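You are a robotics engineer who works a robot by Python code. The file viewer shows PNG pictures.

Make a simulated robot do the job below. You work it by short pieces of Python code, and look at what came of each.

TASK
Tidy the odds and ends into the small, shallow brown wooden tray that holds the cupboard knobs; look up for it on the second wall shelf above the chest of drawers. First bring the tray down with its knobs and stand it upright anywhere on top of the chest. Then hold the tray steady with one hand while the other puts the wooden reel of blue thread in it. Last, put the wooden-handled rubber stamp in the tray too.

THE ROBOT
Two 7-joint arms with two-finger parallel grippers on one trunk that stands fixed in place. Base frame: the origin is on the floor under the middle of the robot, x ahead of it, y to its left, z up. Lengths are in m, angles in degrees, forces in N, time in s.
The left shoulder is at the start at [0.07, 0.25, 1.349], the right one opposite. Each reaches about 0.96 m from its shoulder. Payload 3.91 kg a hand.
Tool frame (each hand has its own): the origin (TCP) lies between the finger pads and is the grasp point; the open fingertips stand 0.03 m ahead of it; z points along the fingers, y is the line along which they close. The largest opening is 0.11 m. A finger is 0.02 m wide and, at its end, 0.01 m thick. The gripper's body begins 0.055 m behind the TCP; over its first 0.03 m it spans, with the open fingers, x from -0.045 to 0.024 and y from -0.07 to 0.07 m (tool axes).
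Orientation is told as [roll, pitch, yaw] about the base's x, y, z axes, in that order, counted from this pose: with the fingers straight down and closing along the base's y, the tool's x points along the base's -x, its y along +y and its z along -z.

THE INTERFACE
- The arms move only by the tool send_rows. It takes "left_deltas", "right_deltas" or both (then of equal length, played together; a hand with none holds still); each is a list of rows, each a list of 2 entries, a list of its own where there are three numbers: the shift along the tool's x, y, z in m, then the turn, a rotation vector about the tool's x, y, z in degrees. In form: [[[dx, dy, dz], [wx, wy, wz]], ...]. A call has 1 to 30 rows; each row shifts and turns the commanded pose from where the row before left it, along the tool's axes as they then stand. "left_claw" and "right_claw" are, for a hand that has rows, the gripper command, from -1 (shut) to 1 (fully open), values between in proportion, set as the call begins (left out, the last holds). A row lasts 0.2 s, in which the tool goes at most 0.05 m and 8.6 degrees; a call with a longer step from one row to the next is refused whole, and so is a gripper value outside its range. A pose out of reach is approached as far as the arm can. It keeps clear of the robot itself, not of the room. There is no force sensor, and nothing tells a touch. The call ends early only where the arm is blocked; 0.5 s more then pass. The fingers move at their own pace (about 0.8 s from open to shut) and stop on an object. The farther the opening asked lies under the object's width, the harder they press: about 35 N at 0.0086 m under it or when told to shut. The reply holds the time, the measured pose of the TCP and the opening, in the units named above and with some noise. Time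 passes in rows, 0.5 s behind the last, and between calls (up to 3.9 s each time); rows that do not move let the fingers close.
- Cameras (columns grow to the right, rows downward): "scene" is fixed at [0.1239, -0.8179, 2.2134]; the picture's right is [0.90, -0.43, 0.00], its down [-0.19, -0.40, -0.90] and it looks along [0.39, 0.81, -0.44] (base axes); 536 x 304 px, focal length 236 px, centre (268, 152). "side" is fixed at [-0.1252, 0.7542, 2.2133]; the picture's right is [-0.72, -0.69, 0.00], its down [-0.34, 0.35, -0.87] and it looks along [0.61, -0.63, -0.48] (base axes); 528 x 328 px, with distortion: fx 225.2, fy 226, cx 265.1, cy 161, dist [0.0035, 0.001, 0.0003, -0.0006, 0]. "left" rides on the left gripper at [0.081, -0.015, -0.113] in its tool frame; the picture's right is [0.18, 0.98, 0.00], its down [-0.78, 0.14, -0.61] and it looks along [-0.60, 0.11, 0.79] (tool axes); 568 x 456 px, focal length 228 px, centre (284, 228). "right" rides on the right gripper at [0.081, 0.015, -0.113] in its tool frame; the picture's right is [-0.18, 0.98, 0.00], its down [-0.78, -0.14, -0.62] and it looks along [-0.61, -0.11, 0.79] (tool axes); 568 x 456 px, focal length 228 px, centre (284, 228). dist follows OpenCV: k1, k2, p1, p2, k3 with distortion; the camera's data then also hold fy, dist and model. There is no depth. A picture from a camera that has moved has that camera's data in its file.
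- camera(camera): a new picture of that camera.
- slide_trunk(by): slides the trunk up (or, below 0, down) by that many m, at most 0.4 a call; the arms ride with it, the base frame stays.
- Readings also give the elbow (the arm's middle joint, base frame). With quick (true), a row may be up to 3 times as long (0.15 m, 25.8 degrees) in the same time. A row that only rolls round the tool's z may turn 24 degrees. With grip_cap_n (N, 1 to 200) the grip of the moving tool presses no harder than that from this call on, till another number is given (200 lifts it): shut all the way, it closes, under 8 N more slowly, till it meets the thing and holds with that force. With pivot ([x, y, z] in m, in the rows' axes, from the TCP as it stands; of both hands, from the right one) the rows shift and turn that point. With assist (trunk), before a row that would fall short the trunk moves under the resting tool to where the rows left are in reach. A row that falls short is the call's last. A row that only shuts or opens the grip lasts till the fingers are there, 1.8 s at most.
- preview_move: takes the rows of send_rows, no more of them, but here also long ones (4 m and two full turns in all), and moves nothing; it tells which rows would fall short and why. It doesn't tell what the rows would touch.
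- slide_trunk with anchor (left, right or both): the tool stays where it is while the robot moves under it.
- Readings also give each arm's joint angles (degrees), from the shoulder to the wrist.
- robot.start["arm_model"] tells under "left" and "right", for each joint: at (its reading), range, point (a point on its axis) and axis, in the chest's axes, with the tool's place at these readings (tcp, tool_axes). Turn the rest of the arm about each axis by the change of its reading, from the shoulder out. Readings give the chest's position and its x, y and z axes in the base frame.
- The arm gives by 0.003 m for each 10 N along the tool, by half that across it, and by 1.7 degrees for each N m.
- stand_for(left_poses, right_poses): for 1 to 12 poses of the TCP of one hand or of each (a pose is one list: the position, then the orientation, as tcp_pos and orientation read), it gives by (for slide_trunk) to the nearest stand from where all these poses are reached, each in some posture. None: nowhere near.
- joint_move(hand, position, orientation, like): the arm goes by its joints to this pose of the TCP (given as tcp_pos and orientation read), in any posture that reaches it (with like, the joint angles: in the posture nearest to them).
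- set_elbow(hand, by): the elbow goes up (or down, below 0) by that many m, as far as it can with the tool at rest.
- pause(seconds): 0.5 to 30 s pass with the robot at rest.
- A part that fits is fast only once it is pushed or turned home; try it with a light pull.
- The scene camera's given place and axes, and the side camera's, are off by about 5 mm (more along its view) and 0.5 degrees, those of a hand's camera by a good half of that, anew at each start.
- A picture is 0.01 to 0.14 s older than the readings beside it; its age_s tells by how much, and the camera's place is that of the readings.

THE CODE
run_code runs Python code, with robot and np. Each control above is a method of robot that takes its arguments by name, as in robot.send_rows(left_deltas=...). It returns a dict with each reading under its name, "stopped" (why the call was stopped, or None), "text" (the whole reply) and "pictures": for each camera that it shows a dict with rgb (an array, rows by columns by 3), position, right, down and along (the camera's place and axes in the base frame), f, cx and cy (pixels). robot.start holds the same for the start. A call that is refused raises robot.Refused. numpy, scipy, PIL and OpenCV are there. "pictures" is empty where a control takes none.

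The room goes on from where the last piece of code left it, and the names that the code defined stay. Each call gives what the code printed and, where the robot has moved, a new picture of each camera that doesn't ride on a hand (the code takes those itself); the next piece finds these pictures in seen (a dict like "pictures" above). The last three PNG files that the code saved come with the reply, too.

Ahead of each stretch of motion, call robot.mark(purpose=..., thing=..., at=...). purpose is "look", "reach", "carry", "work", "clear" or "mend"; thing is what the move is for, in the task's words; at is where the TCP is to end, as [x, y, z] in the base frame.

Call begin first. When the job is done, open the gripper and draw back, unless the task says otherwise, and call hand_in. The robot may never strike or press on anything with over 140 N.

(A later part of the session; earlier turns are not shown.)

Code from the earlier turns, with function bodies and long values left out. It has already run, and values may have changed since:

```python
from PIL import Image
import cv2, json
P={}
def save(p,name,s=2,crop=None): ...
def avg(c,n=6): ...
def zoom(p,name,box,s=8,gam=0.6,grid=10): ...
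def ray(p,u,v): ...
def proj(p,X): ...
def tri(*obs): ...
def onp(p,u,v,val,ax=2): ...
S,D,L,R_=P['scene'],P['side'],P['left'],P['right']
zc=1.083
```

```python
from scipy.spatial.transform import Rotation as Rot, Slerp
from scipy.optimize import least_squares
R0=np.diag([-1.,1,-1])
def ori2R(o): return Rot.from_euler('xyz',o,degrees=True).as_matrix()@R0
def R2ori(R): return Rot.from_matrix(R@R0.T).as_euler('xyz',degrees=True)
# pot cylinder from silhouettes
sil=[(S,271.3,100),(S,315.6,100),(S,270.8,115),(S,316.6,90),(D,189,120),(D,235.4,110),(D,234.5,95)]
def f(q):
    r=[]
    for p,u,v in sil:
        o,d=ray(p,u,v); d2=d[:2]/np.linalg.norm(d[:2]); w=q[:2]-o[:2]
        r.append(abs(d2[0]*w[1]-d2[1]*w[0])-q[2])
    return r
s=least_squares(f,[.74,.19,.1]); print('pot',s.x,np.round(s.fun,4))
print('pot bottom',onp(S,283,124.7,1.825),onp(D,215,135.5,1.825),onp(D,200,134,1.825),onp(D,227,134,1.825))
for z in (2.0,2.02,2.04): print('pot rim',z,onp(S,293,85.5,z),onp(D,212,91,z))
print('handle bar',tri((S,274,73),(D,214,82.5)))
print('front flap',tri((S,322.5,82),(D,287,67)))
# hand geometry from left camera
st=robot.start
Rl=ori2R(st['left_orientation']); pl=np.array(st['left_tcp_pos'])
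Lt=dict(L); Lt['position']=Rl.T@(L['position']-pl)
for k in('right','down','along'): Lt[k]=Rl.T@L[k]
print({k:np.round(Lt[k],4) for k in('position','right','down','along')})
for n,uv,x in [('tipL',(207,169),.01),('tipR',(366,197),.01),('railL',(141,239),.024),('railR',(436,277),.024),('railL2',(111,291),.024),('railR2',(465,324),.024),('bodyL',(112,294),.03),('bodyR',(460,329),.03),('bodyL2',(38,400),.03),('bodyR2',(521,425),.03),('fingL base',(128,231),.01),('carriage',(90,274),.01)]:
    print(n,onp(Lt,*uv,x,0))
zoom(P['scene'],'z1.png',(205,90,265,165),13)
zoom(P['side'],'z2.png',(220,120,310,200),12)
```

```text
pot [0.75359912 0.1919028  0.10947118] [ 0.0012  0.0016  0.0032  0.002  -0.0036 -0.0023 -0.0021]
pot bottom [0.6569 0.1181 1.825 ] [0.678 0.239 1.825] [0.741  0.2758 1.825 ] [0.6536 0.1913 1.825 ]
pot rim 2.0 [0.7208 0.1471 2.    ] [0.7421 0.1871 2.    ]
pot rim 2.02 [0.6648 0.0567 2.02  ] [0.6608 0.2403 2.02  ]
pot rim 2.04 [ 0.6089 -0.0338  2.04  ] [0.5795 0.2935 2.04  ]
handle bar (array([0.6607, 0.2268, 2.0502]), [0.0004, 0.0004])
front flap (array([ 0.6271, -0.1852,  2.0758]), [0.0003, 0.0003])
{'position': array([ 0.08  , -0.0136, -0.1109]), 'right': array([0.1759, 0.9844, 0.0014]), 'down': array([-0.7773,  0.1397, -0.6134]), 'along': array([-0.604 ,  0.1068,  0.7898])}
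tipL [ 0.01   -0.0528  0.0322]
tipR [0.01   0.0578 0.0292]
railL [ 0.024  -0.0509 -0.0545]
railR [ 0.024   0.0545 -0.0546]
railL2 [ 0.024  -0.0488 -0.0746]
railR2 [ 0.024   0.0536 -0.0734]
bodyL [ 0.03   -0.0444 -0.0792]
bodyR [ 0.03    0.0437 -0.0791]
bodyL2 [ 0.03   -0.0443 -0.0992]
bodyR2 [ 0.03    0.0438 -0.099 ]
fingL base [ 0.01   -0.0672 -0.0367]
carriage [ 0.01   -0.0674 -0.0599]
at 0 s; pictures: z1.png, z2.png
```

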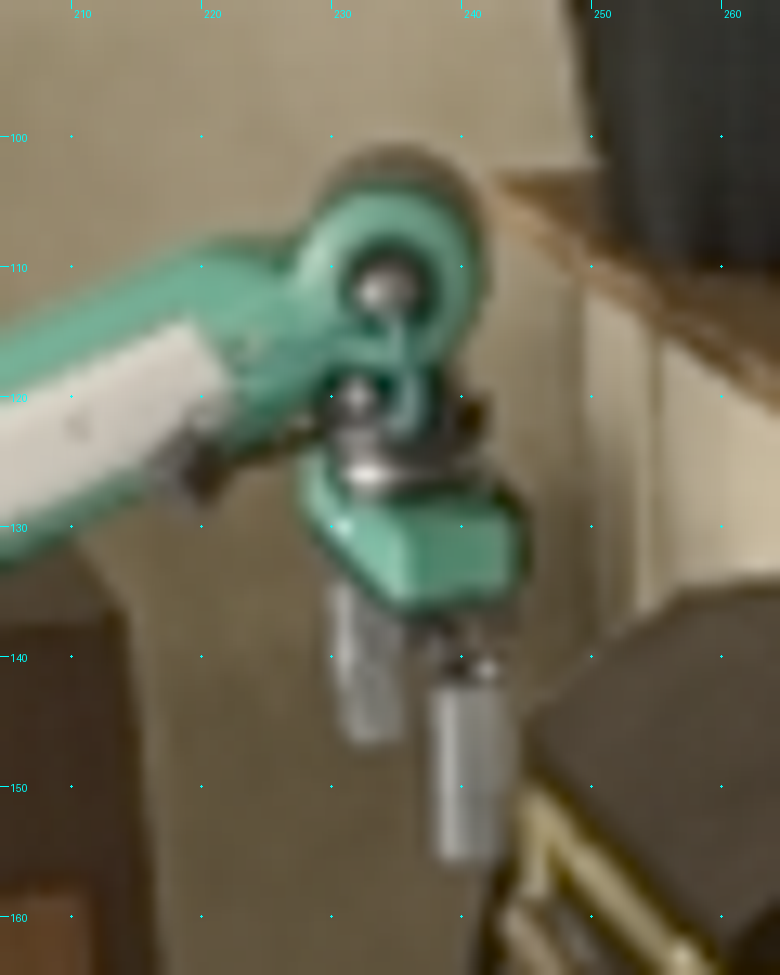

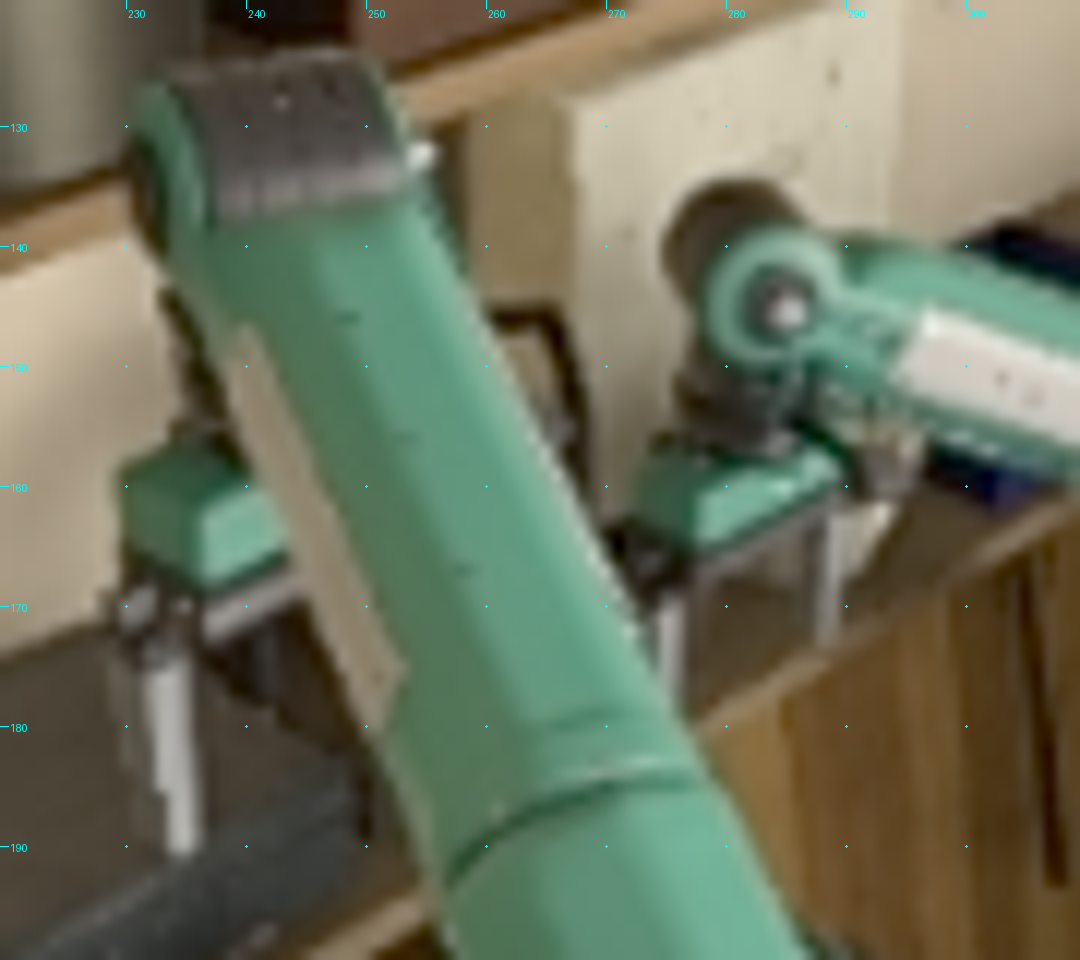

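```python
AM=robot.start['arm_model']
def fk(hand,q,chest=None,allpts=False):
    m=AM[hand]; T=np.eye(4); pts=[]
    for i in range(7):
        a=np.array(m['axis'][i]);a/=np.linalg.norm(a);p=np.array(m['point'][i])
        pts.append(T[:3,:3]@p+T[:3,3])
        R=Rot.from_rotvec(a*np.radians(q[i]-m['at'][i])).as_matrix()
        E=np.eye(4);E[:3,:3]=R;E[:3,3]=p-R@p;T=T@E
    c=np.array([.0048,-.0007,1.3495]) if chest is None else np.array(chest)
    pos=T[:3,:3]@np.array(m['tcp'])+T[:3,3]+c
    R=T[:3,:3]@np.array(m['tool_axes']).T
    return (pos,R,np.array(pts)+c) if allpts else (pos,R)
def ik(hand,p,R,q0,cz,w=0.0005):
    rg=np.array(AM[hand]['range']);c=[.0048,-.0007,cz]
    def f(q):
        a,b=fk(hand,q,c); return np.r_[(a-p)*10,Rot.from_matrix(b@R.T).as_rotvec()*2,w*(q-q0)*.2]
    s=least_squares(f,np.clip(q0,rg[:,0]+.01,rg[:,1]-.01),bounds=(rg[:,0],rg[:,1]));return s.x,np.linalg.norm(s.fun[:6])
def toolR(pitch,yaw=0,cam='top',roll=0):
    # pitch: degrees below the horizontal; yaw about base z
    f=np.radians(pitch); z=np.array([np.cos(f),0,-np.sin(f)]); x=np.array([np.sin(f),0,np.cos(f)])*(1 if cam=='top' else -1)
    R=np.c_[x,np.cross(z,x),z]
    return Rot.from_euler('z',yaw,degrees=True).as_matrix()@Rot.from_euler('x',roll,degrees=True).as_matrix()@R
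def rows_from(poses):
    out=[]
    for (p0,Ra),(p1,Rb) in zip(poses[:-1],poses[1:]):
        out.append([list(map(float,Ra.T@(np.array(p1)-p0))),list(map(float,Rot.from_matrix(Ra.T@Rb).as_rotvec(degrees=True)))])
    return out
def ease(n):
    t=np.linspace(0,1,n+1); v=np.minimum(1,np.minimum((t[1:]+t[:-1])/2,1-(t[1:]+t[:-1])/2)/.18+.12); return np.r_[0,np.cumsum(v)]/v.sum()
def rollturn(Ra,Rb,sign):
    # swing (z to z) and twist about z, with chosen twist direction
    za,zb=Ra[:,2],Rb[:,2]; ax=np.cross(za,zb); an=np.arctan2(np.linalg.norm(ax),za@zb); sw=ax/max(np.linalg.norm(ax),1e-9)*an
    M=(Rot.from_rotvec(sw).as_matrix()@Ra).T@Rb; tw=np.arctan2(M[1,0],M[0,0])
    if sign and np.sign(tw)!=sign: tw+=sign*2*np.pi
    return lambda s,s2=None: Rot.from_rotvec(sw*s).as_matrix()@Ra@Rot.from_rotvec([0,0,tw*(s if s2 is None else s2)]).as_matrix()
cmd={h:(np.array(st[h+'_tcp_pos']),ori2R(st[h+'_orientation'])) for h in('left','right')}
for sg in (1,-1):
    g=rollturn(cmd['left'][1],toolR(37),sg); q=np.array(st['left_joint angles'])
    pa=cmd['left'][0]+[0,0,.13]; pb=np.array([.60,.056,1.95])
    for s_ in np.linspace(0,1,11)[1:]:
        q,e=ik('left',pa+(pb-pa)*s_,g(s_),q,1.48)
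    print(sg,q.round(0),e,fk('left',q,[0.0048,0,1.48],True)[2][3])
g=rollturn(cmd['left'][1],toolR(37),-1)
ps=[(cmd['left'][0]+(np.array([.6,.056,1.82])-cmd['left'][0])*s_,g(s_)) for s_ in ease(28)]
r=robot.preview_move(left_deltas=rows_from(ps)); print(r['text'])
print(robot.stand_for(left_poses=[[.688,.056,1.885,*R2ori(toolR(37))],[.688,.056,1.91,*R2ori(toolR(37))]])['text'])
```

```text
1 [ 143.   -4. -147.    2. -164.  -98. -172.] 1.7702280484812087 [0.32236652 0.20974222 1.7890764 ]
-1 [ 166.   -4. -147.   47.  -30.   72.   28.] 7.856309247877991e-06 [0.17846214 0.21357552 1.86445989]
every row is in reach
by: None
at 0 s; pictures: scene, side
```

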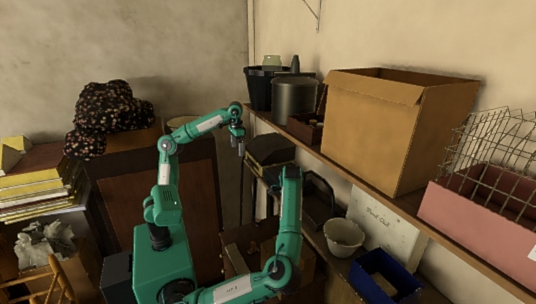

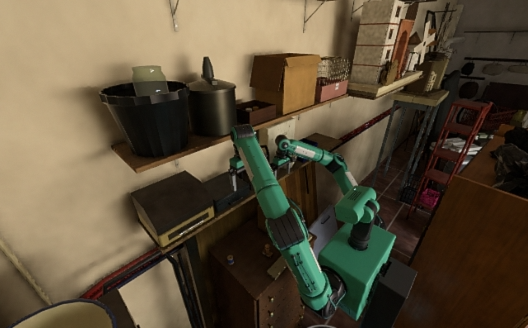

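```python
print(R2ori(toolR(37)))
for ph in (20,30,37,45):
  for cam in('top','under'):
    o=[float(x) for x in R2ori(toolR(ph,cam=cam))]
    out=[robot.stand_for(left_poses=[[x,.056,z]+o])['text'] for x,z in((.688,1.885),(.688,1.91),(.6,1.95))]
    q,e=ik('left',np.array([.688,.056,1.9]),toolR(ph,cam=cam),np.array([150,10,-120,50,-30,70,28 if cam=='top' else -150]),1.505)
    print(ph,cam,out,q.round(0),round(e,4))
```

```text
[  0.  53. 180.]
20 top ['by: 0.1', 'by: 0.1', 'by: 0.1'] [ 163.    1. -144.   67.  -58.   43.   50.] 0.0
20 under ['by: 0.1', 'by: 0.1', 'by: 0.1'] [ 163.    1. -144.   67.  -58.   44. -130.] 0.0
30 top ['by: 0.1', 'by: None', 'by: 0.1'] [ 158.    2. -139.   58.  -51.   57.   40.] 0.0
30 under ['by: 0.1', 'by: None', 'by: 0.1'] [ 158.    2. -139.   57.  -52.   57. -140.] 0.0
37 top ['by: None', 'by: None', 'by: None'] [ 155.    1. -136.   49.  -48.   66.   34.] 0.0
37 under ['by: None', 'by: None', 'by: None'] [ 155.    1. -136.   49.  -48.   67. -145.] 0.0
45 top ['by: None', 'by: None', 'by: None'] [ 150.   -2. -134.   38.  -44.   78.   29.] 0.0
45 under ['by: None', 'by: None', 'by: None'] [ 150.   -2. -134.   37.  -44.   78. -151.] 0.0
at 0 s; pictures: scene, side
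```

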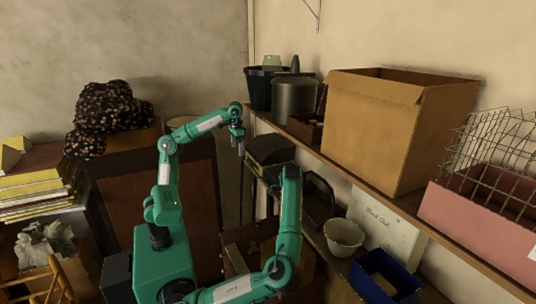

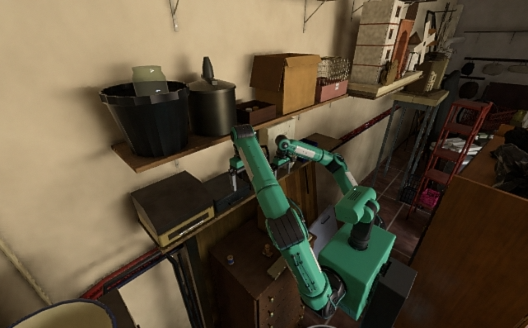

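```python
def prev(left=None,right=None,**k):
    a={}
    if left: a['left_deltas']=rows_from([cmd['left']]+left)
    if right: a['right_deltas']=rows_from([cmd['right']]+right)
    return robot.preview_move(**a,**k)['text']
A=np.array
up=.15; dn=-.10; Rg=toolR(37)
g=rollturn(cmd['left'][1],Rg,-1)
look=A([.56,.056,1.965-up])
p0=cmd['left'][0]
base=[(p0+(look-p0)*s_,g(s_)) for s_ in (.2,.4,.6,.8,1)]
route=base+[(A(p),Rg) for p in [(.63,.056,1.94-up),(.695,.056,1.88-up),(.695,.056,1.905-up),(.58,.056,1.915-up),(.47,.08,1.91-up),(.47,.16,1.80-up),(.47,.22,1.45-dn),(.48,.235,1.33-dn),(.55,.235,1.25-dn),(.61,.235,1.2-dn),(.61,.235,1.142-dn)]]
print(prev(left=route))
q=A(st['left_joint angles']); last=cmd['left']
for p,R in route:
    gg=Slerp([0,1],Rot.from_matrix([last[1],R]))
    for s_ in (.25,.5,.75,1): q,e=ik('left',last[0]+(p-last[0])*s_,gg(s_).as_matrix(),q,1.3495)
    last=(p,R); print(p,q.round(0),round(e,4),fk('left',q,None,True)[2][3].round(2))
# right
Rh=toolR(70,cam='under')
park=A([.42,-.27,1.52])
rr=[(park,toolR(80,cam='under'))]+[(A(p),Rh) for p in [(.44,-.1,1.36-dn),(.5,.055,1.27-dn),(.6,.055,1.2-dn),(.6,.055,1.145-dn),(.49,.1,1.135-dn)]]
print(prev(right=rr))
q=A(st['right_joint angles']); last=cmd['right']
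for p,R in rr:
    gg=Slerp([0,1],Rot.from_matrix([last[1],R]))
    for s_ in (.25,.5,.75,1): q,e=ik('right',last[0]+(p-last[0])*s_,gg(s_).as_matrix(),q,1.3495)
    last=(p,R); print(p,q.round(0),round(e,4),fk('right',q,None,True)[2][3].round(2))
print('grey panel',tri((R_,60,124),(D,331,205)), tri((R_,107,99),(D,325,220)))
```

```text
every row is in reach
[0.49216 0.21136 1.72756] [ 169.   13. -147.   61.  -23.  107. -123.] 0.0 [0.16 0.33 1.73]
[0.50912 0.17252 1.74942] [ 170.   11. -144.   59.  -26.   99.  -84.] 0.0 [0.15 0.31 1.74]
[0.52608 0.13368 1.77128] [ 170.    8. -141.   58.  -30.   90.  -45.] 0.0 [0.15 0.29 1.74]
[0.54304 0.09484 1.79314] [ 170.    5. -139.   57.  -35.   82.   -5.] 0.0 [0.15 0.27 1.74]
[0.56  0.056 1.815] [ 170.    2. -138.   56.  -39.   73.   34.] 0.0 [0.15 0.25 1.74]
[0.63  0.056 1.79 ] [ 162.   -0. -139.   50.  -41.   70.   32.] 0.0 [0.21 0.23 1.73]
[0.695 0.056 1.73 ] [ 156.   -1. -141.   52.  -43.   63.   34.] 0.0 [0.25 0.23 1.71]
[0.695 0.056 1.755] [ 154.   -2. -140.   44.  -42.   67.   31.] 0.0 [0.26 0.22 1.7 ]
[0.58  0.056 1.765] [ 170.    4. -139.   66.  -42.   66.   39.] 0.0 [0.15 0.26 1.74]
[0.47 0.08 1.76] [ 170.   20. -114.   83.  -63.   81.   55.] 0.0 [0.14 0.37 1.72]
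[0.47 0.16 1.65] [ 170.   36. -117.  107.  -72.   74.   63.] 0.0 [0.14 0.47 1.68]
[0.47 0.22 1.55] [ 170.   48. -124.  123.  -82.   70.   68.] 0.0 [0.13 0.54 1.62]
[0.48  0.235 1.43 ] [ 163.   53. -131.  137. -100.   64.   81.] 0.0 [0.16 0.56 1.59]
[0.55  0.235 1.35 ] [ 148.   50. -136.  133. -118.   58.   90.] 0.0 [0.22 0.54 1.57]
[0.61  0.235 1.3  ] [ 137.   46. -137.  125. -128.   53.   94.] 0.0 [0.28 0.53 1.55]
[0.61  0.235 1.242] [ 130.   46. -137.  126. -138.   55.  100.] 0.0 [0.3  0.53 1.52]
every row is in reach
[ 0.42 -0.27  1.52] [ 130.   54.  -80.  109.  -59.  115. -115.] 0.0 [ 0.26 -0.56  1.52]
[ 0.44 -0.1   1.46] [127.  34. -83. 115. -70.  99. -97.] 0.0 [ 0.34 -0.46  1.56]
[0.5   0.055 1.37 ] [119.  12. -91. 102. -81.  89. -90.] 0.0 [ 0.41 -0.31  1.54]
[0.6   0.055 1.3  ] [ 111.   10.  -97.   90.  -89.   83. -100.] 0.0 [ 0.44 -0.3   1.49]
[0.6   0.055 1.245] [ 107.   10. -100.   93.  -93.   79.  -97.] 0.0 [ 0.45 -0.3   1.47]
[0.49  0.1   1.235] [109.   5. -99. 105. -93.  82. -80.] 0.0 [ 0.45 -0.26  1.48]
grey panel (array([ 0.5606, -0.8467,  0.8429]), [0.0031, 0.0031]) (array([ 0.5249, -0.6934,  0.785 ]), [0.0015, 0.0015])
at 0 s; pictures: scene, side
```

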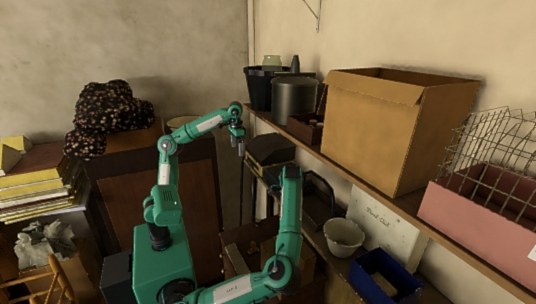

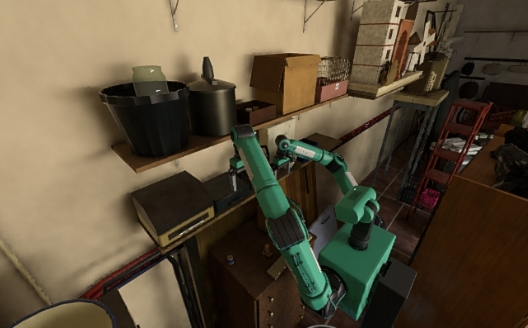

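```python
print('wardrobe',onp(L,365,78,0),onp(L,388,153,0))
def claw(w): return float(2*w/.11-1)
def show(r): print({k:r[k] for k in r if k not in('text','pictures','arm_model','chest axes')})
def go(left=None,right=None,**k):
    a={}
    if left: a['left_deltas']=rows_from([cmd['left']]+left)
    if right: a['right_deltas']=rows_from([cmd['right']]+right)
    for v in a.values():
        assert max(np.linalg.norm(x[0]) for x in v)<.05 and max(np.linalg.norm(x[1]) for x in v)<8.6,(max(np.linalg.norm(x[0]) for x in v),max(np.linalg.norm(x[1]) for x in v))
    r=robot.send_rows(**a,**k)
    if left: cmd['left']=left[-1]
    if right: cmd['right']=right[-1]
    show(r); return r
def trunk(by):
    r=robot.slide_trunk(by=by)
    for h in cmd: cmd[h]=(cmd[h][0]+[0,0,by],cmd[h][1])
    show(r); return r
def line(h,p,R,n,sign=0,start=None):
    p0,Ra=start or cmd[h]; g=rollturn(Ra,R,sign)
    return [(p0+(A(p)-p0)*s_,g(s_)) for s_ in ease(n)[1:]]
lp=line('left',look,Rg,27,-1)
rp=line('right',[.44,-.25,1.50],Rh,12); rp+= [rp[-1]]*(len(lp)-len(rp))
print(prev(left=lp,right=rp))
robot.mark(purpose='reach',thing='brown wooden tray with the cupboard knobs',at=[.695,.056,1.88])
r=go(left=lp,right=rp,left_claw=claw(.032))
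print('cmd',cmd['left'][0],R2ori(cmd['left'][1]))
Lp=avg('left',3); save(Lp,'left.png',2)
```

```text
wardrobe [0.444  0.7992 0.    ] [0.8901 1.1814 0.    ]
every row is in reach
{'stopped': None, 'time': 6.4, 'left_tcp_pos': [0.5596, 0.0544, 1.8143], 'left_orientation': [0.1, 53.2, -179.8], 'left_width': 0.0323, 'left_joint angles': [159.9, 9.4, -110.8, 57.0, -66.3, 84.5, 43.6], 'left_elbow': [0.2101, 0.2949, 1.7217], 'right_tcp_pos': [0.4373, -0.2498, 1.5024], 'right_orientation': [0.2, -20.0, 0.0], 'right_width': 0.11, 'right_joint angles': [137.6, 54.3, -89.5, 115.3, -65.2, 103.2, -115.9], 'right_elbow': [0.2382, -0.5608, 1.5346], "left joints allow a turn about the tool's z of": [210.0, -130.0], "right joints allow a turn about the tool's z of": [300.0, -60.0], 'trunk travel left (down, up)': [-0.784, 0.156], 'chest position': [0.0035, -0.0009, 1.3502]}
cmd [0.56  0.056 1.815] [ 7.63333124e-14  5.30000000e+01 -1.80000000e+02]
at 6 s; pictures: scene, side, left.png
```

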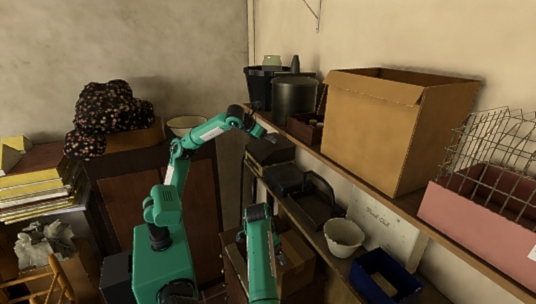

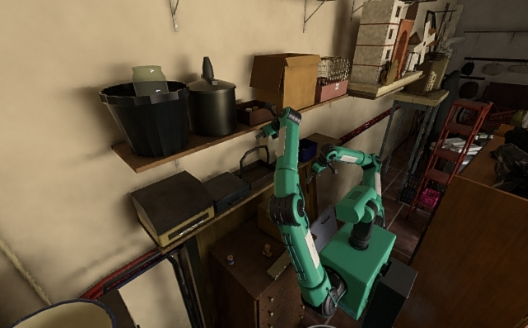

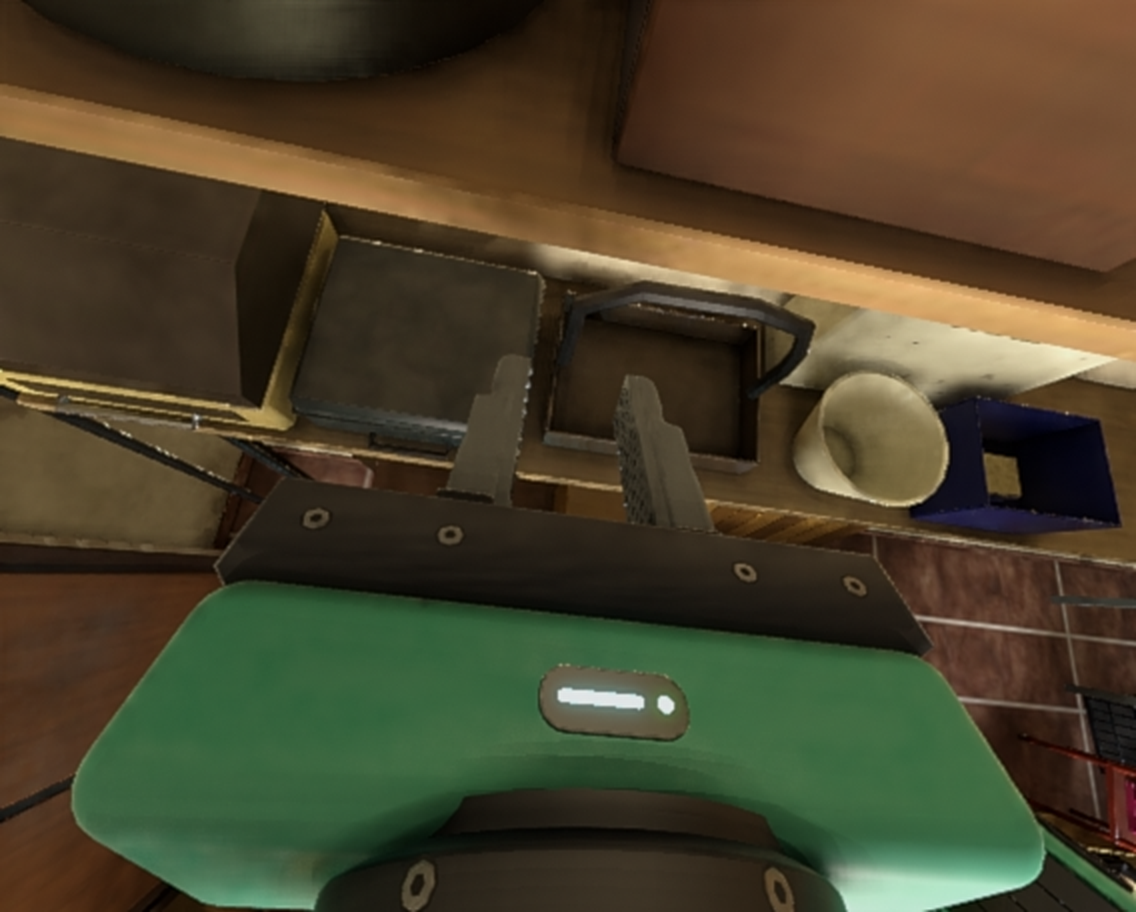

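```python
L1=avg('left',4); R1=avg('right',4); S1=avg('scene',6); D1=avg('side',6)
print('shelf top edge',onp(L1,0,42,1.825),onp(L1,284,94,1.825),onp(L1,567,158,1.825))
print('tray FLb',onp(L1,308.5,81.5,1.825),'FRb',onp(L1,552,136,1.825))
edge=onp(L1,284,94,1.825)[0]
assert edge>.61
r=trunk(.15)
L2=avg('left',4); zoom(L2,'left.png',(0,0,568,300),2,gam=.7,grid=0)
zoom(L2,'z1.png',(240,0,520,220),5,grid=20)
```

```text
shelf top edge [0.6368 0.2281 1.825 ] [0.6421 0.0645 1.825 ] [ 0.6381 -0.1542  1.825 ]
tray FLb [0.6567 0.0491 1.825 ] FRb [ 0.6557 -0.1451  1.825 ]
{'stopped': None, 'time': 8.8, 'left_tcp_pos': [0.5616, 0.0551, 1.9643], 'left_orientation': [0.2, 53.0, -179.8], 'left_width': 0.0323, 'left_joint angles': [159.5, 9.3, -110.0, 56.4, -66.9, 85.1, 43.4], 'left_elbow': [0.217, 0.2962, 1.8688], 'right_tcp_pos': [0.4386, -0.2495, 1.65], 'right_orientation': [0.2, -19.9, 0.0], 'right_width': 0.11, 'right_joint angles': [138.6, 54.1, -90.6, 115.1, -64.8, 102.8, -116.1], 'right_elbow': [0.2362, -0.5609, 1.6856], 'trunk travel left (down, up)': [-0.934, 0.006], 'chest position': [0.004, -0.002, 1.4976]}
at 9 s; pictures: scene, side, left.png, z1.png
```

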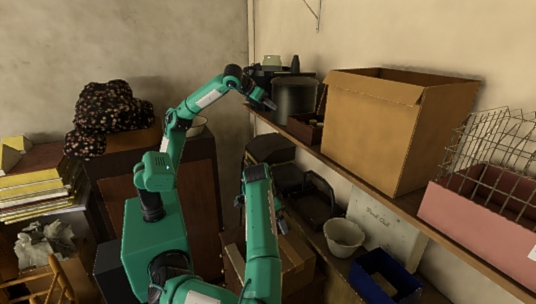

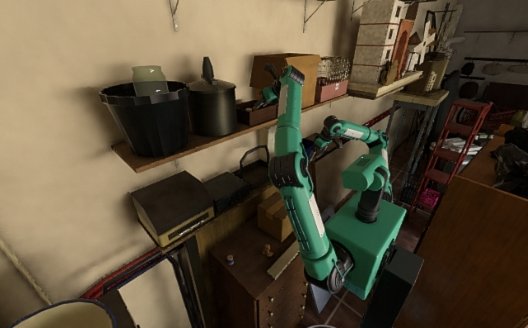

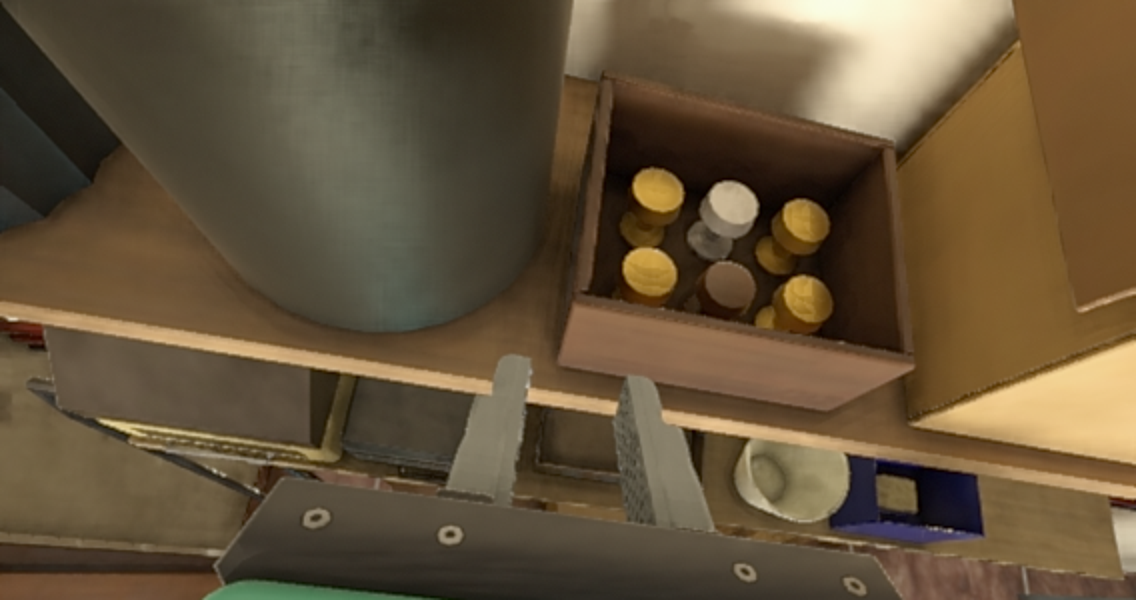

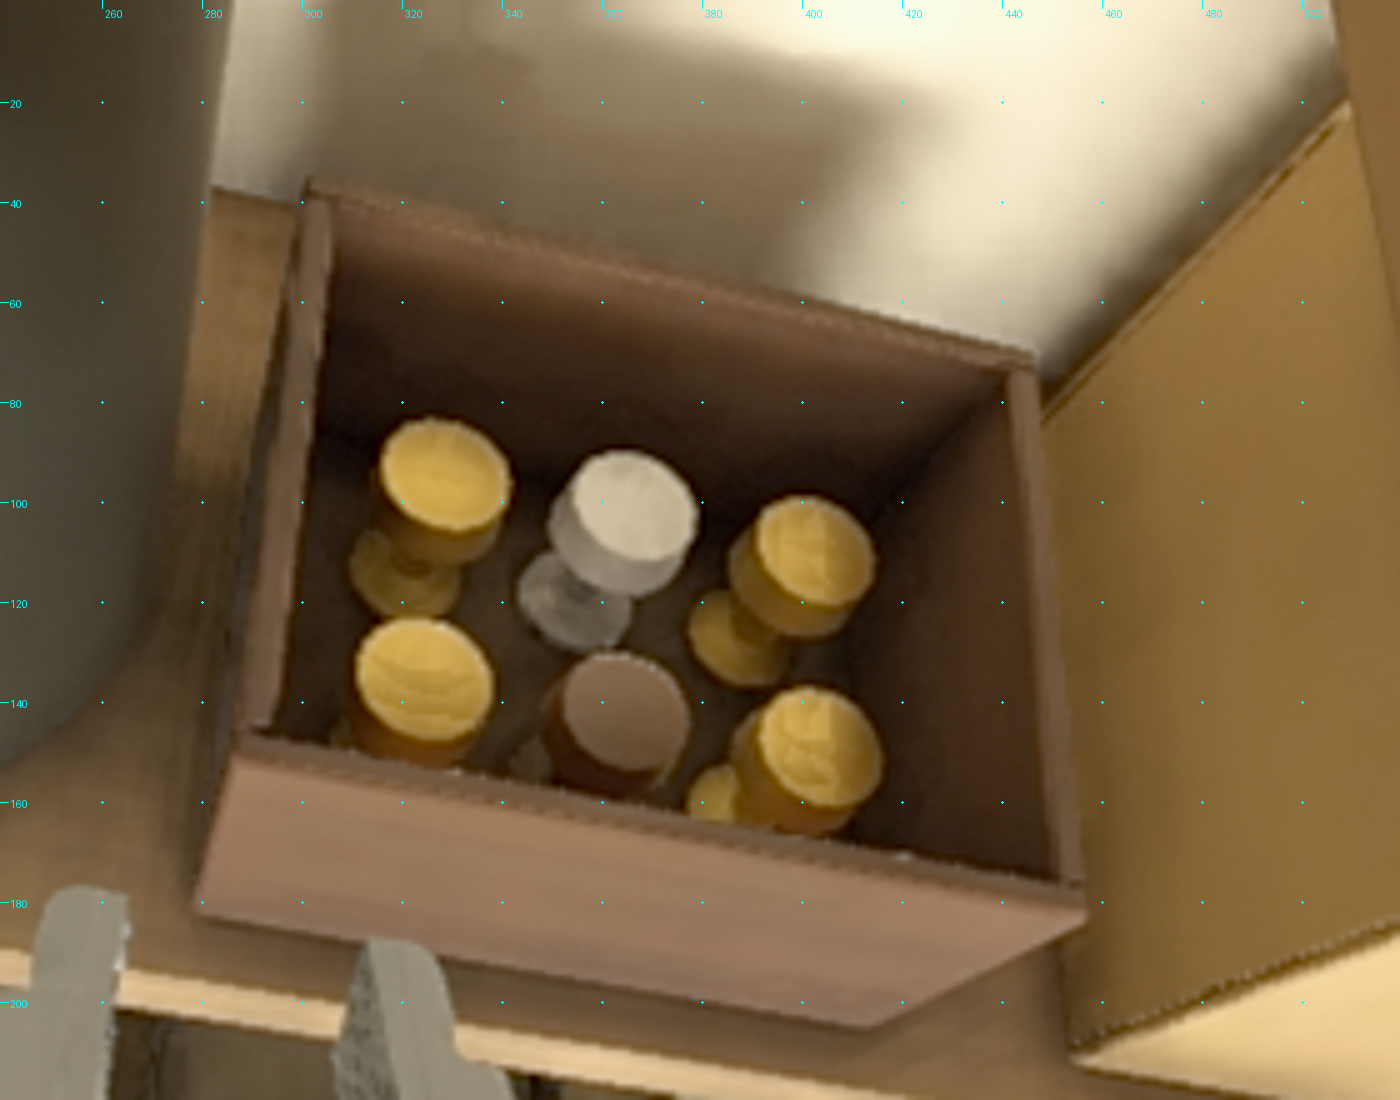

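```python
def avg(c,n=6):
    rs=[robot.camera(camera=c) for i in range(n)]
    ps=[r['pictures'][c] for r in rs]
    p=dict(ps[-1]); p['rgb']=np.mean([q['rgb'].astype(float) for q in ps],0)
    for k in('position','right','down','along'): p[k]=np.mean([q[k] for q in ps],0)
    p['sd']=np.std([q['position'] for q in ps],0); p['last']=rs[-1]
    return p
L2=avg('left',8); print(L2['sd'],L2['position'],L2['last']['text'])
print('FLb',tri((L1,308.5,81.5),(L2,278.5,182)))
print('FRb',tri((L1,552,136),(L2,413,205)))
print('FLb 4',tri((L1,308.5,81.5),(L2,278.5,182),(S,286,130),(D,249,126.5)))
print('FRb 4',tri((L1,552,136),(L2,413,205),(S,311,145),(D,275.5,117)))
print('FLt',tri((L2,286.5,150),(S,287.3,115.8),(D,249,111.5)))
print('FRt',tri((L2,456.5,182.5),(S,312.7,128.3),(D,275.5,104)))
print('BRt',tri((L2,446.5,70),(D,254.5,99.8)))
for z in (1.895,1.90,1.905):
    print(z,[onp(L2,*uv,z)[:2] for uv in [(286.5,150),(456.5,182.5),(446.5,70),(300.5,34.5),(294,145.5),(449,175),(440.5,73.5),(306,39)]])
kn=[(328.5,94.5),(366.5,101.5),(402.5,110),(324.5,135.5),(364.5,143),(403.5,149)]
print('knob white top',tri((L2,*kn[1]),(D,248.3,108.3)),tri((L2,*kn[1]),(S,319.5,123)))
print('knob',tri((L2,*kn[0]),(S,312.7,120)),tri((L2,*kn[2]),(D,255.3,106.8)))
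for z in (1.87,1.88): print(z,[onp(L2,*uv,z)[:2] for uv in kn])
print('bases',[onp(L2,*uv,1.838)[:2] for uv in [(320.5,114),(354.5,119),(387.5,127)]])
zoom(L2,'z1.png',(270,20,470,215),7,gam=.45,grid=10)
zoom(L2,'z2.png',(100,0,340,260),5,gam=.6,grid=20)
```

```text
[0. 0. 0.] [0.5198 0.0687 2.095 ] taken
FLb (array([0.652 , 0.0501, 1.8291]), [0.0003, 0.0003])
FRb (array([ 0.6507, -0.1367,  1.8296]), [0.0004, 0.0004])
FLb 4 (array([0.6487, 0.0541, 1.8264]), [0.006, 0.0057, 0.0112, 0.0055])
FRb 4 (array([ 0.6479, -0.1339,  1.8288]), [0.0025, 0.0036, 0.0064, 0.0016])
FLt (array([0.6488, 0.0543, 1.8959]), [0.0059, 0.0094, 0.0044])
FRt (array([ 0.6485, -0.1323,  1.8977]), [0.0037, 0.0053, 0.0021])
BRt (array([ 0.8289, -0.1512,  1.8859]), [0.0009, 0.0009])
1.895 [array([0.6556, 0.051 ]), array([ 0.6541, -0.1396]), array([ 0.8143, -0.1418]), array([0.8142, 0.051 ]), array([0.6624, 0.044 ]), array([ 0.6617, -0.1312]), array([ 0.806 , -0.1326]), array([0.8092, 0.0438])]
1.9 [array([0.6523, 0.0515]), array([ 0.6507, -0.1344]), array([ 0.807 , -0.1365]), array([0.8068, 0.0514]), array([0.6588, 0.0446]), array([ 0.6582, -0.1262]), array([ 0.7988, -0.1276]), array([0.802 , 0.0444])]
1.905 [array([0.6489, 0.0519]), array([ 0.6474, -0.1292]), array([ 0.7996, -0.1313]), array([0.7995, 0.0518]), array([0.6553, 0.0452]), array([ 0.6546, -0.1212]), array([ 0.7917, -0.1225]), array([0.7948, 0.045 ])]
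knob white top (array([ 0.7665, -0.0458,  1.8698]), [0.0017, 0.0017]) (array([ 0.7519, -0.0411,  1.8742]), [0.0054, 0.0054])
knob (array([0.7511, 0.0075, 1.873 ]), [0.0055, 0.0055]) (array([ 0.7665, -0.0974,  1.868 ]), [0.0011, 0.0011])
1.87 [array([0.7624, 0.0045]), array([ 0.7643, -0.0463]), array([ 0.7632, -0.0964]), array([0.7014, 0.0059]), array([ 0.7018, -0.0445]), array([ 0.7041, -0.0958])]
1.88 [array([0.7516, 0.0074]), array([ 0.7534, -0.0412]), array([ 0.7524, -0.089 ]), array([0.6933, 0.0087]), array([ 0.6937, -0.0395]), array([ 0.6959, -0.0885])]
bases [array([0.7606, 0.0048]), array([ 0.764, -0.045]), array([ 0.7619, -0.0953])]
at 9 s; pictures: z1.png, z2.png
```

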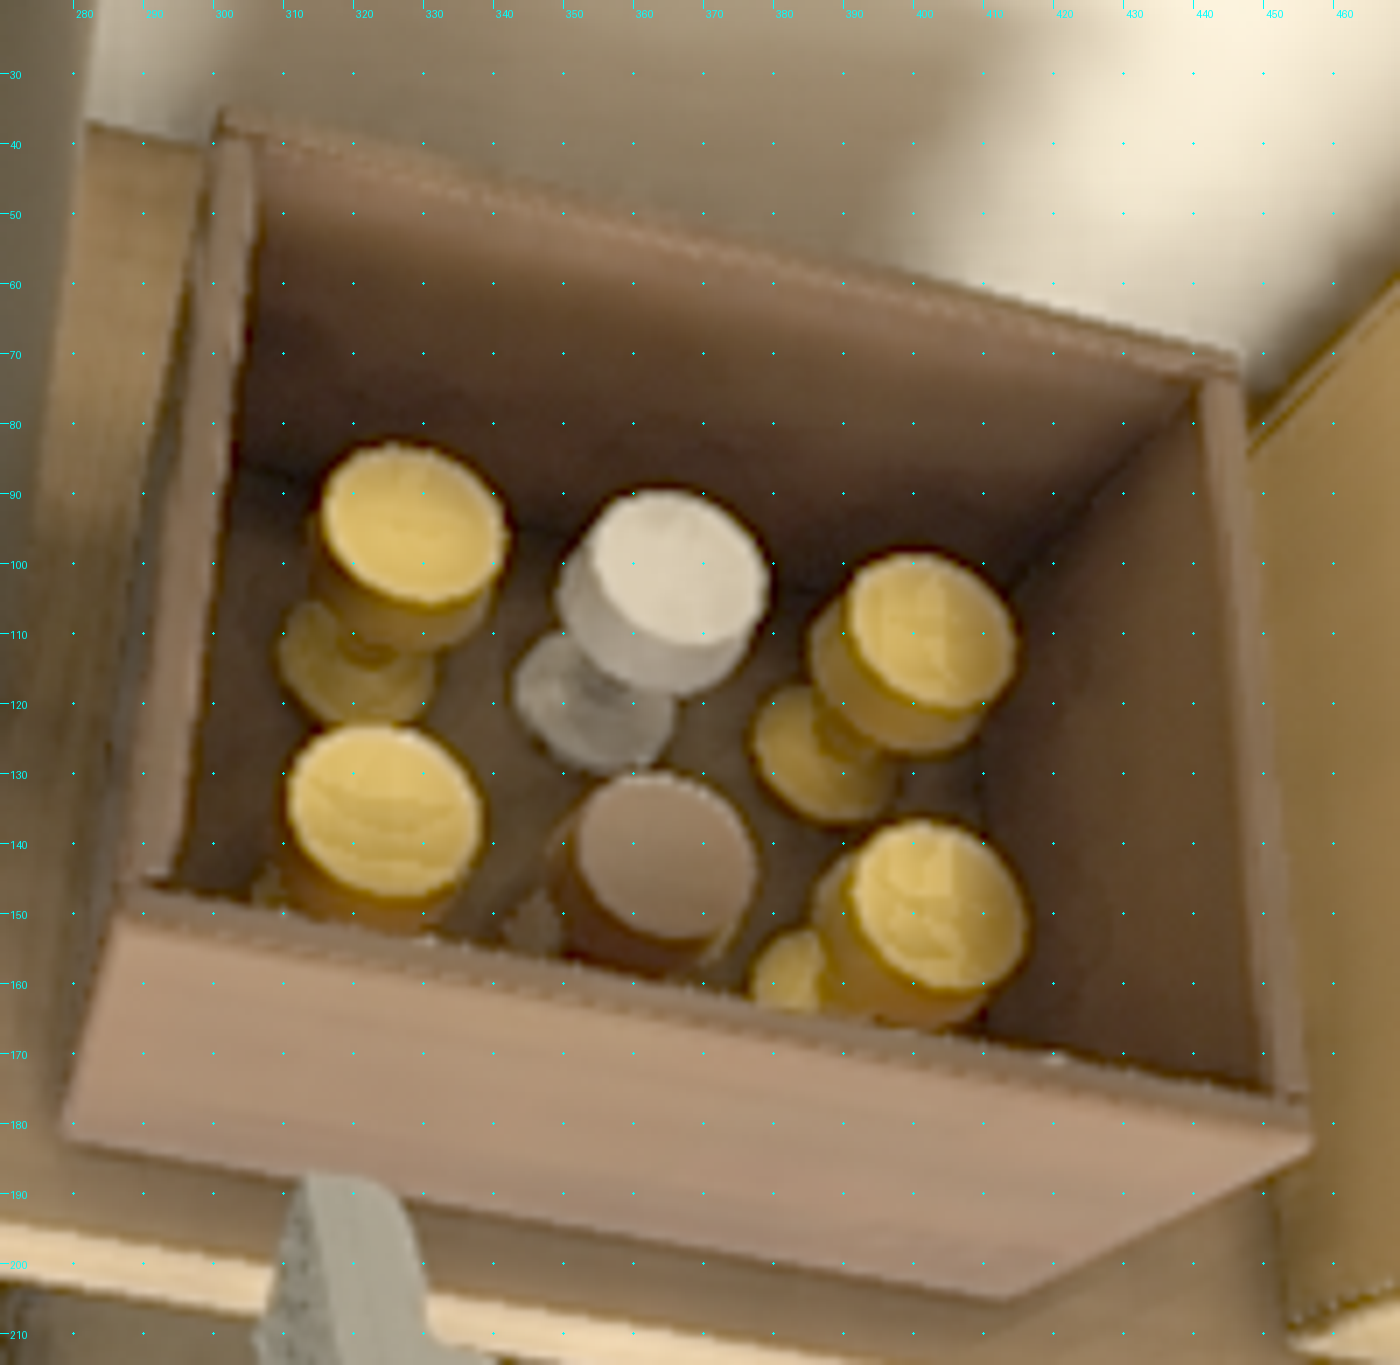

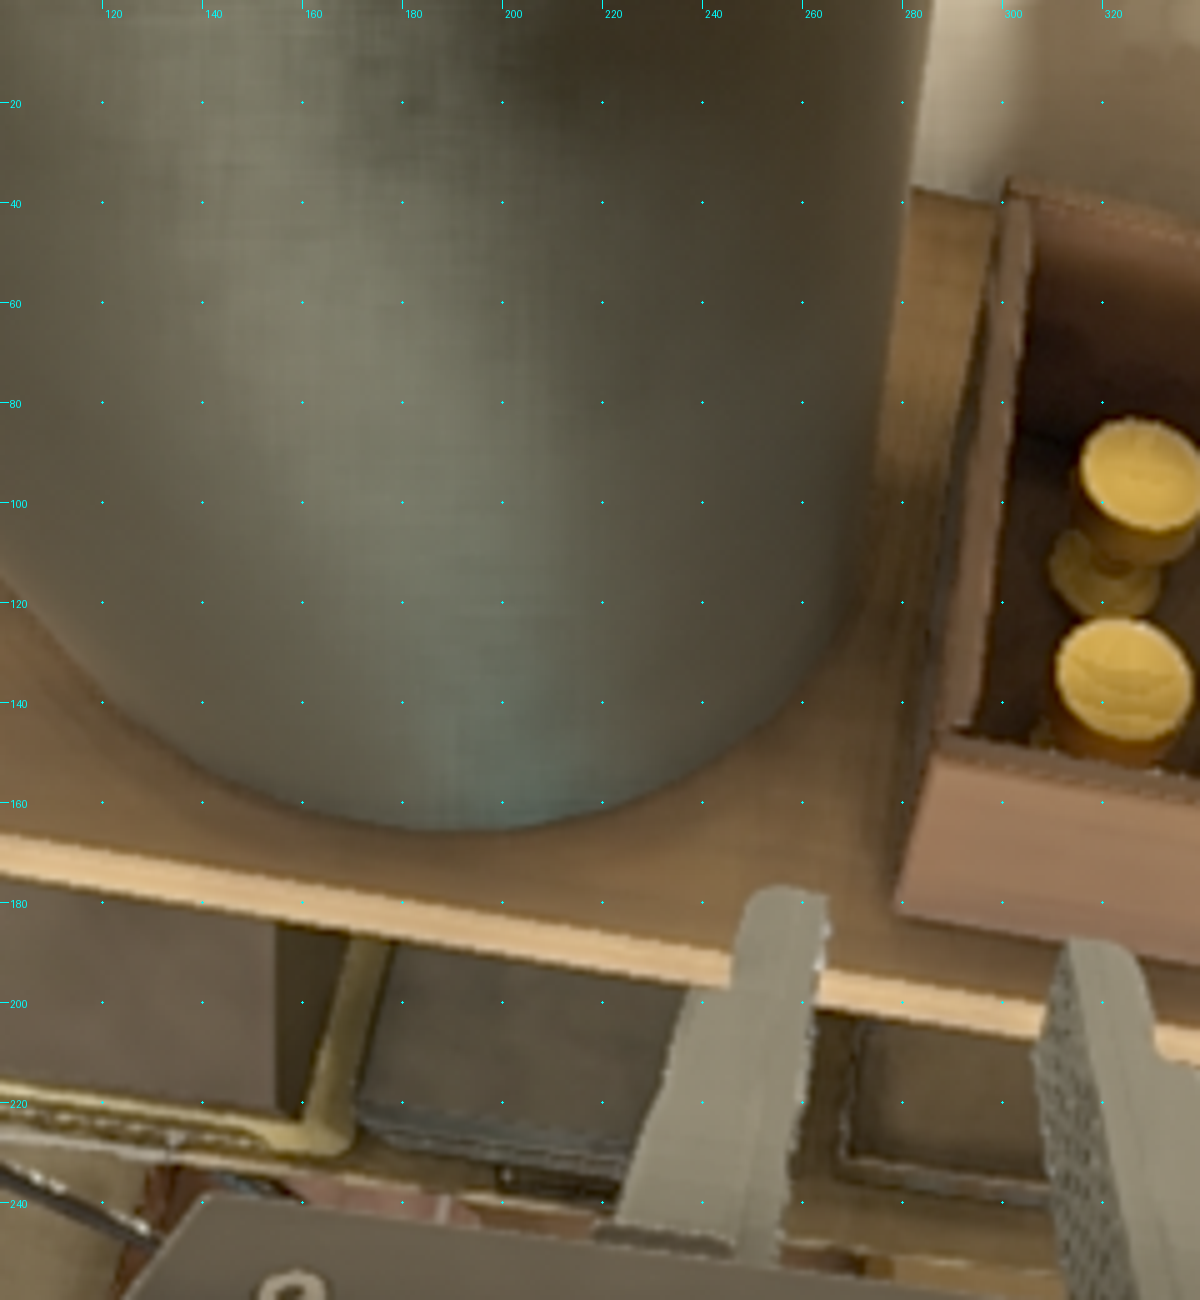

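```python
pts=A([onp(L2,*uv,1.829)[:2] for uv in [(190,165.5),(240,151),(262,133),(140,154),(120,141),(160,162),(220,160.5),(270,121)]])
s=least_squares(lambda q:np.linalg.norm(pts-q[:2],axis=1)-q[2],[.75,.19,.1]); print('pot',s.x,s.fun.round(4))
def intool(p,pos,ori):
    R=ori2R(ori); q=dict(p); q['position']=R.T@(p['position']-A(pos))
    for k in('right','down','along'): q[k]=R.T@p[k]
    return q
Lt2=intool(L2,r['left_tcp_pos'],r['left_orientation']); print({k:np.round(Lt2[k],4) for k in('position','right','down','along')})
print('tips',onp(Lt2,265,178.5,.01,0),onp(Lt2,313.5,187.5,.01,0))
lp=line('left',[.642,.049,1.94],Rg,5)
r=go(left=lp,left_claw=claw(.021))
L3=avg('left',5); zoom(L3,'left.png',(0,0,568,300),2,gam=.7,grid=0)
zoom(L3,'z1.png',(220,60,400,270),6,gam=.55,grid=10)
```

```text
pot [0.7673862  0.18491675 0.11480178] [ 0.0007 -0.0012 -0.0002 -0.0002 -0.0004  0.0007 -0.      0.0006]
{'position': array([ 0.0793, -0.0134, -0.112 ]), 'right': array([ 1.792e-01,  9.838e-01, -3.000e-04]), 'down': array([-0.7749,  0.141 , -0.6161]), 'along': array([-0.6061,  0.1107,  0.7877])}
tips [ 0.01   -0.0133  0.0284] [0.01   0.0201 0.027 ]
{'stopped': None, 'time': 10.3, 'left_tcp_pos': [0.643, 0.0472, 1.9406], 'left_orientation': [0.1, 52.9, -179.8], 'left_width': 0.0212, 'left_joint angles': [151.5, 4.6, -111.0, 46.3, -69.6, 81.5, 38.7], 'left_elbow': [0.2648, 0.2627, 1.8475], 'right_tcp_pos': [0.4382, -0.2495, 1.6505], 'right_orientation': [0.2, -19.9, 0.0], 'right_width': 0.11, 'right_joint angles': [138.7, 54.1, -90.5, 115.2, -64.7, 102.8, -116.0], 'right_elbow': [0.2362, -0.5609, 1.6856], "left joints allow a turn about the tool's z of": [210.0, -140.0], 'trunk travel left (down, up)': [-0.934, 0.006], 'chest position': [0.0051, -0.0006, 1.4979]}
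at 10 s; pictures: scene, side, left.png, z1.png
```

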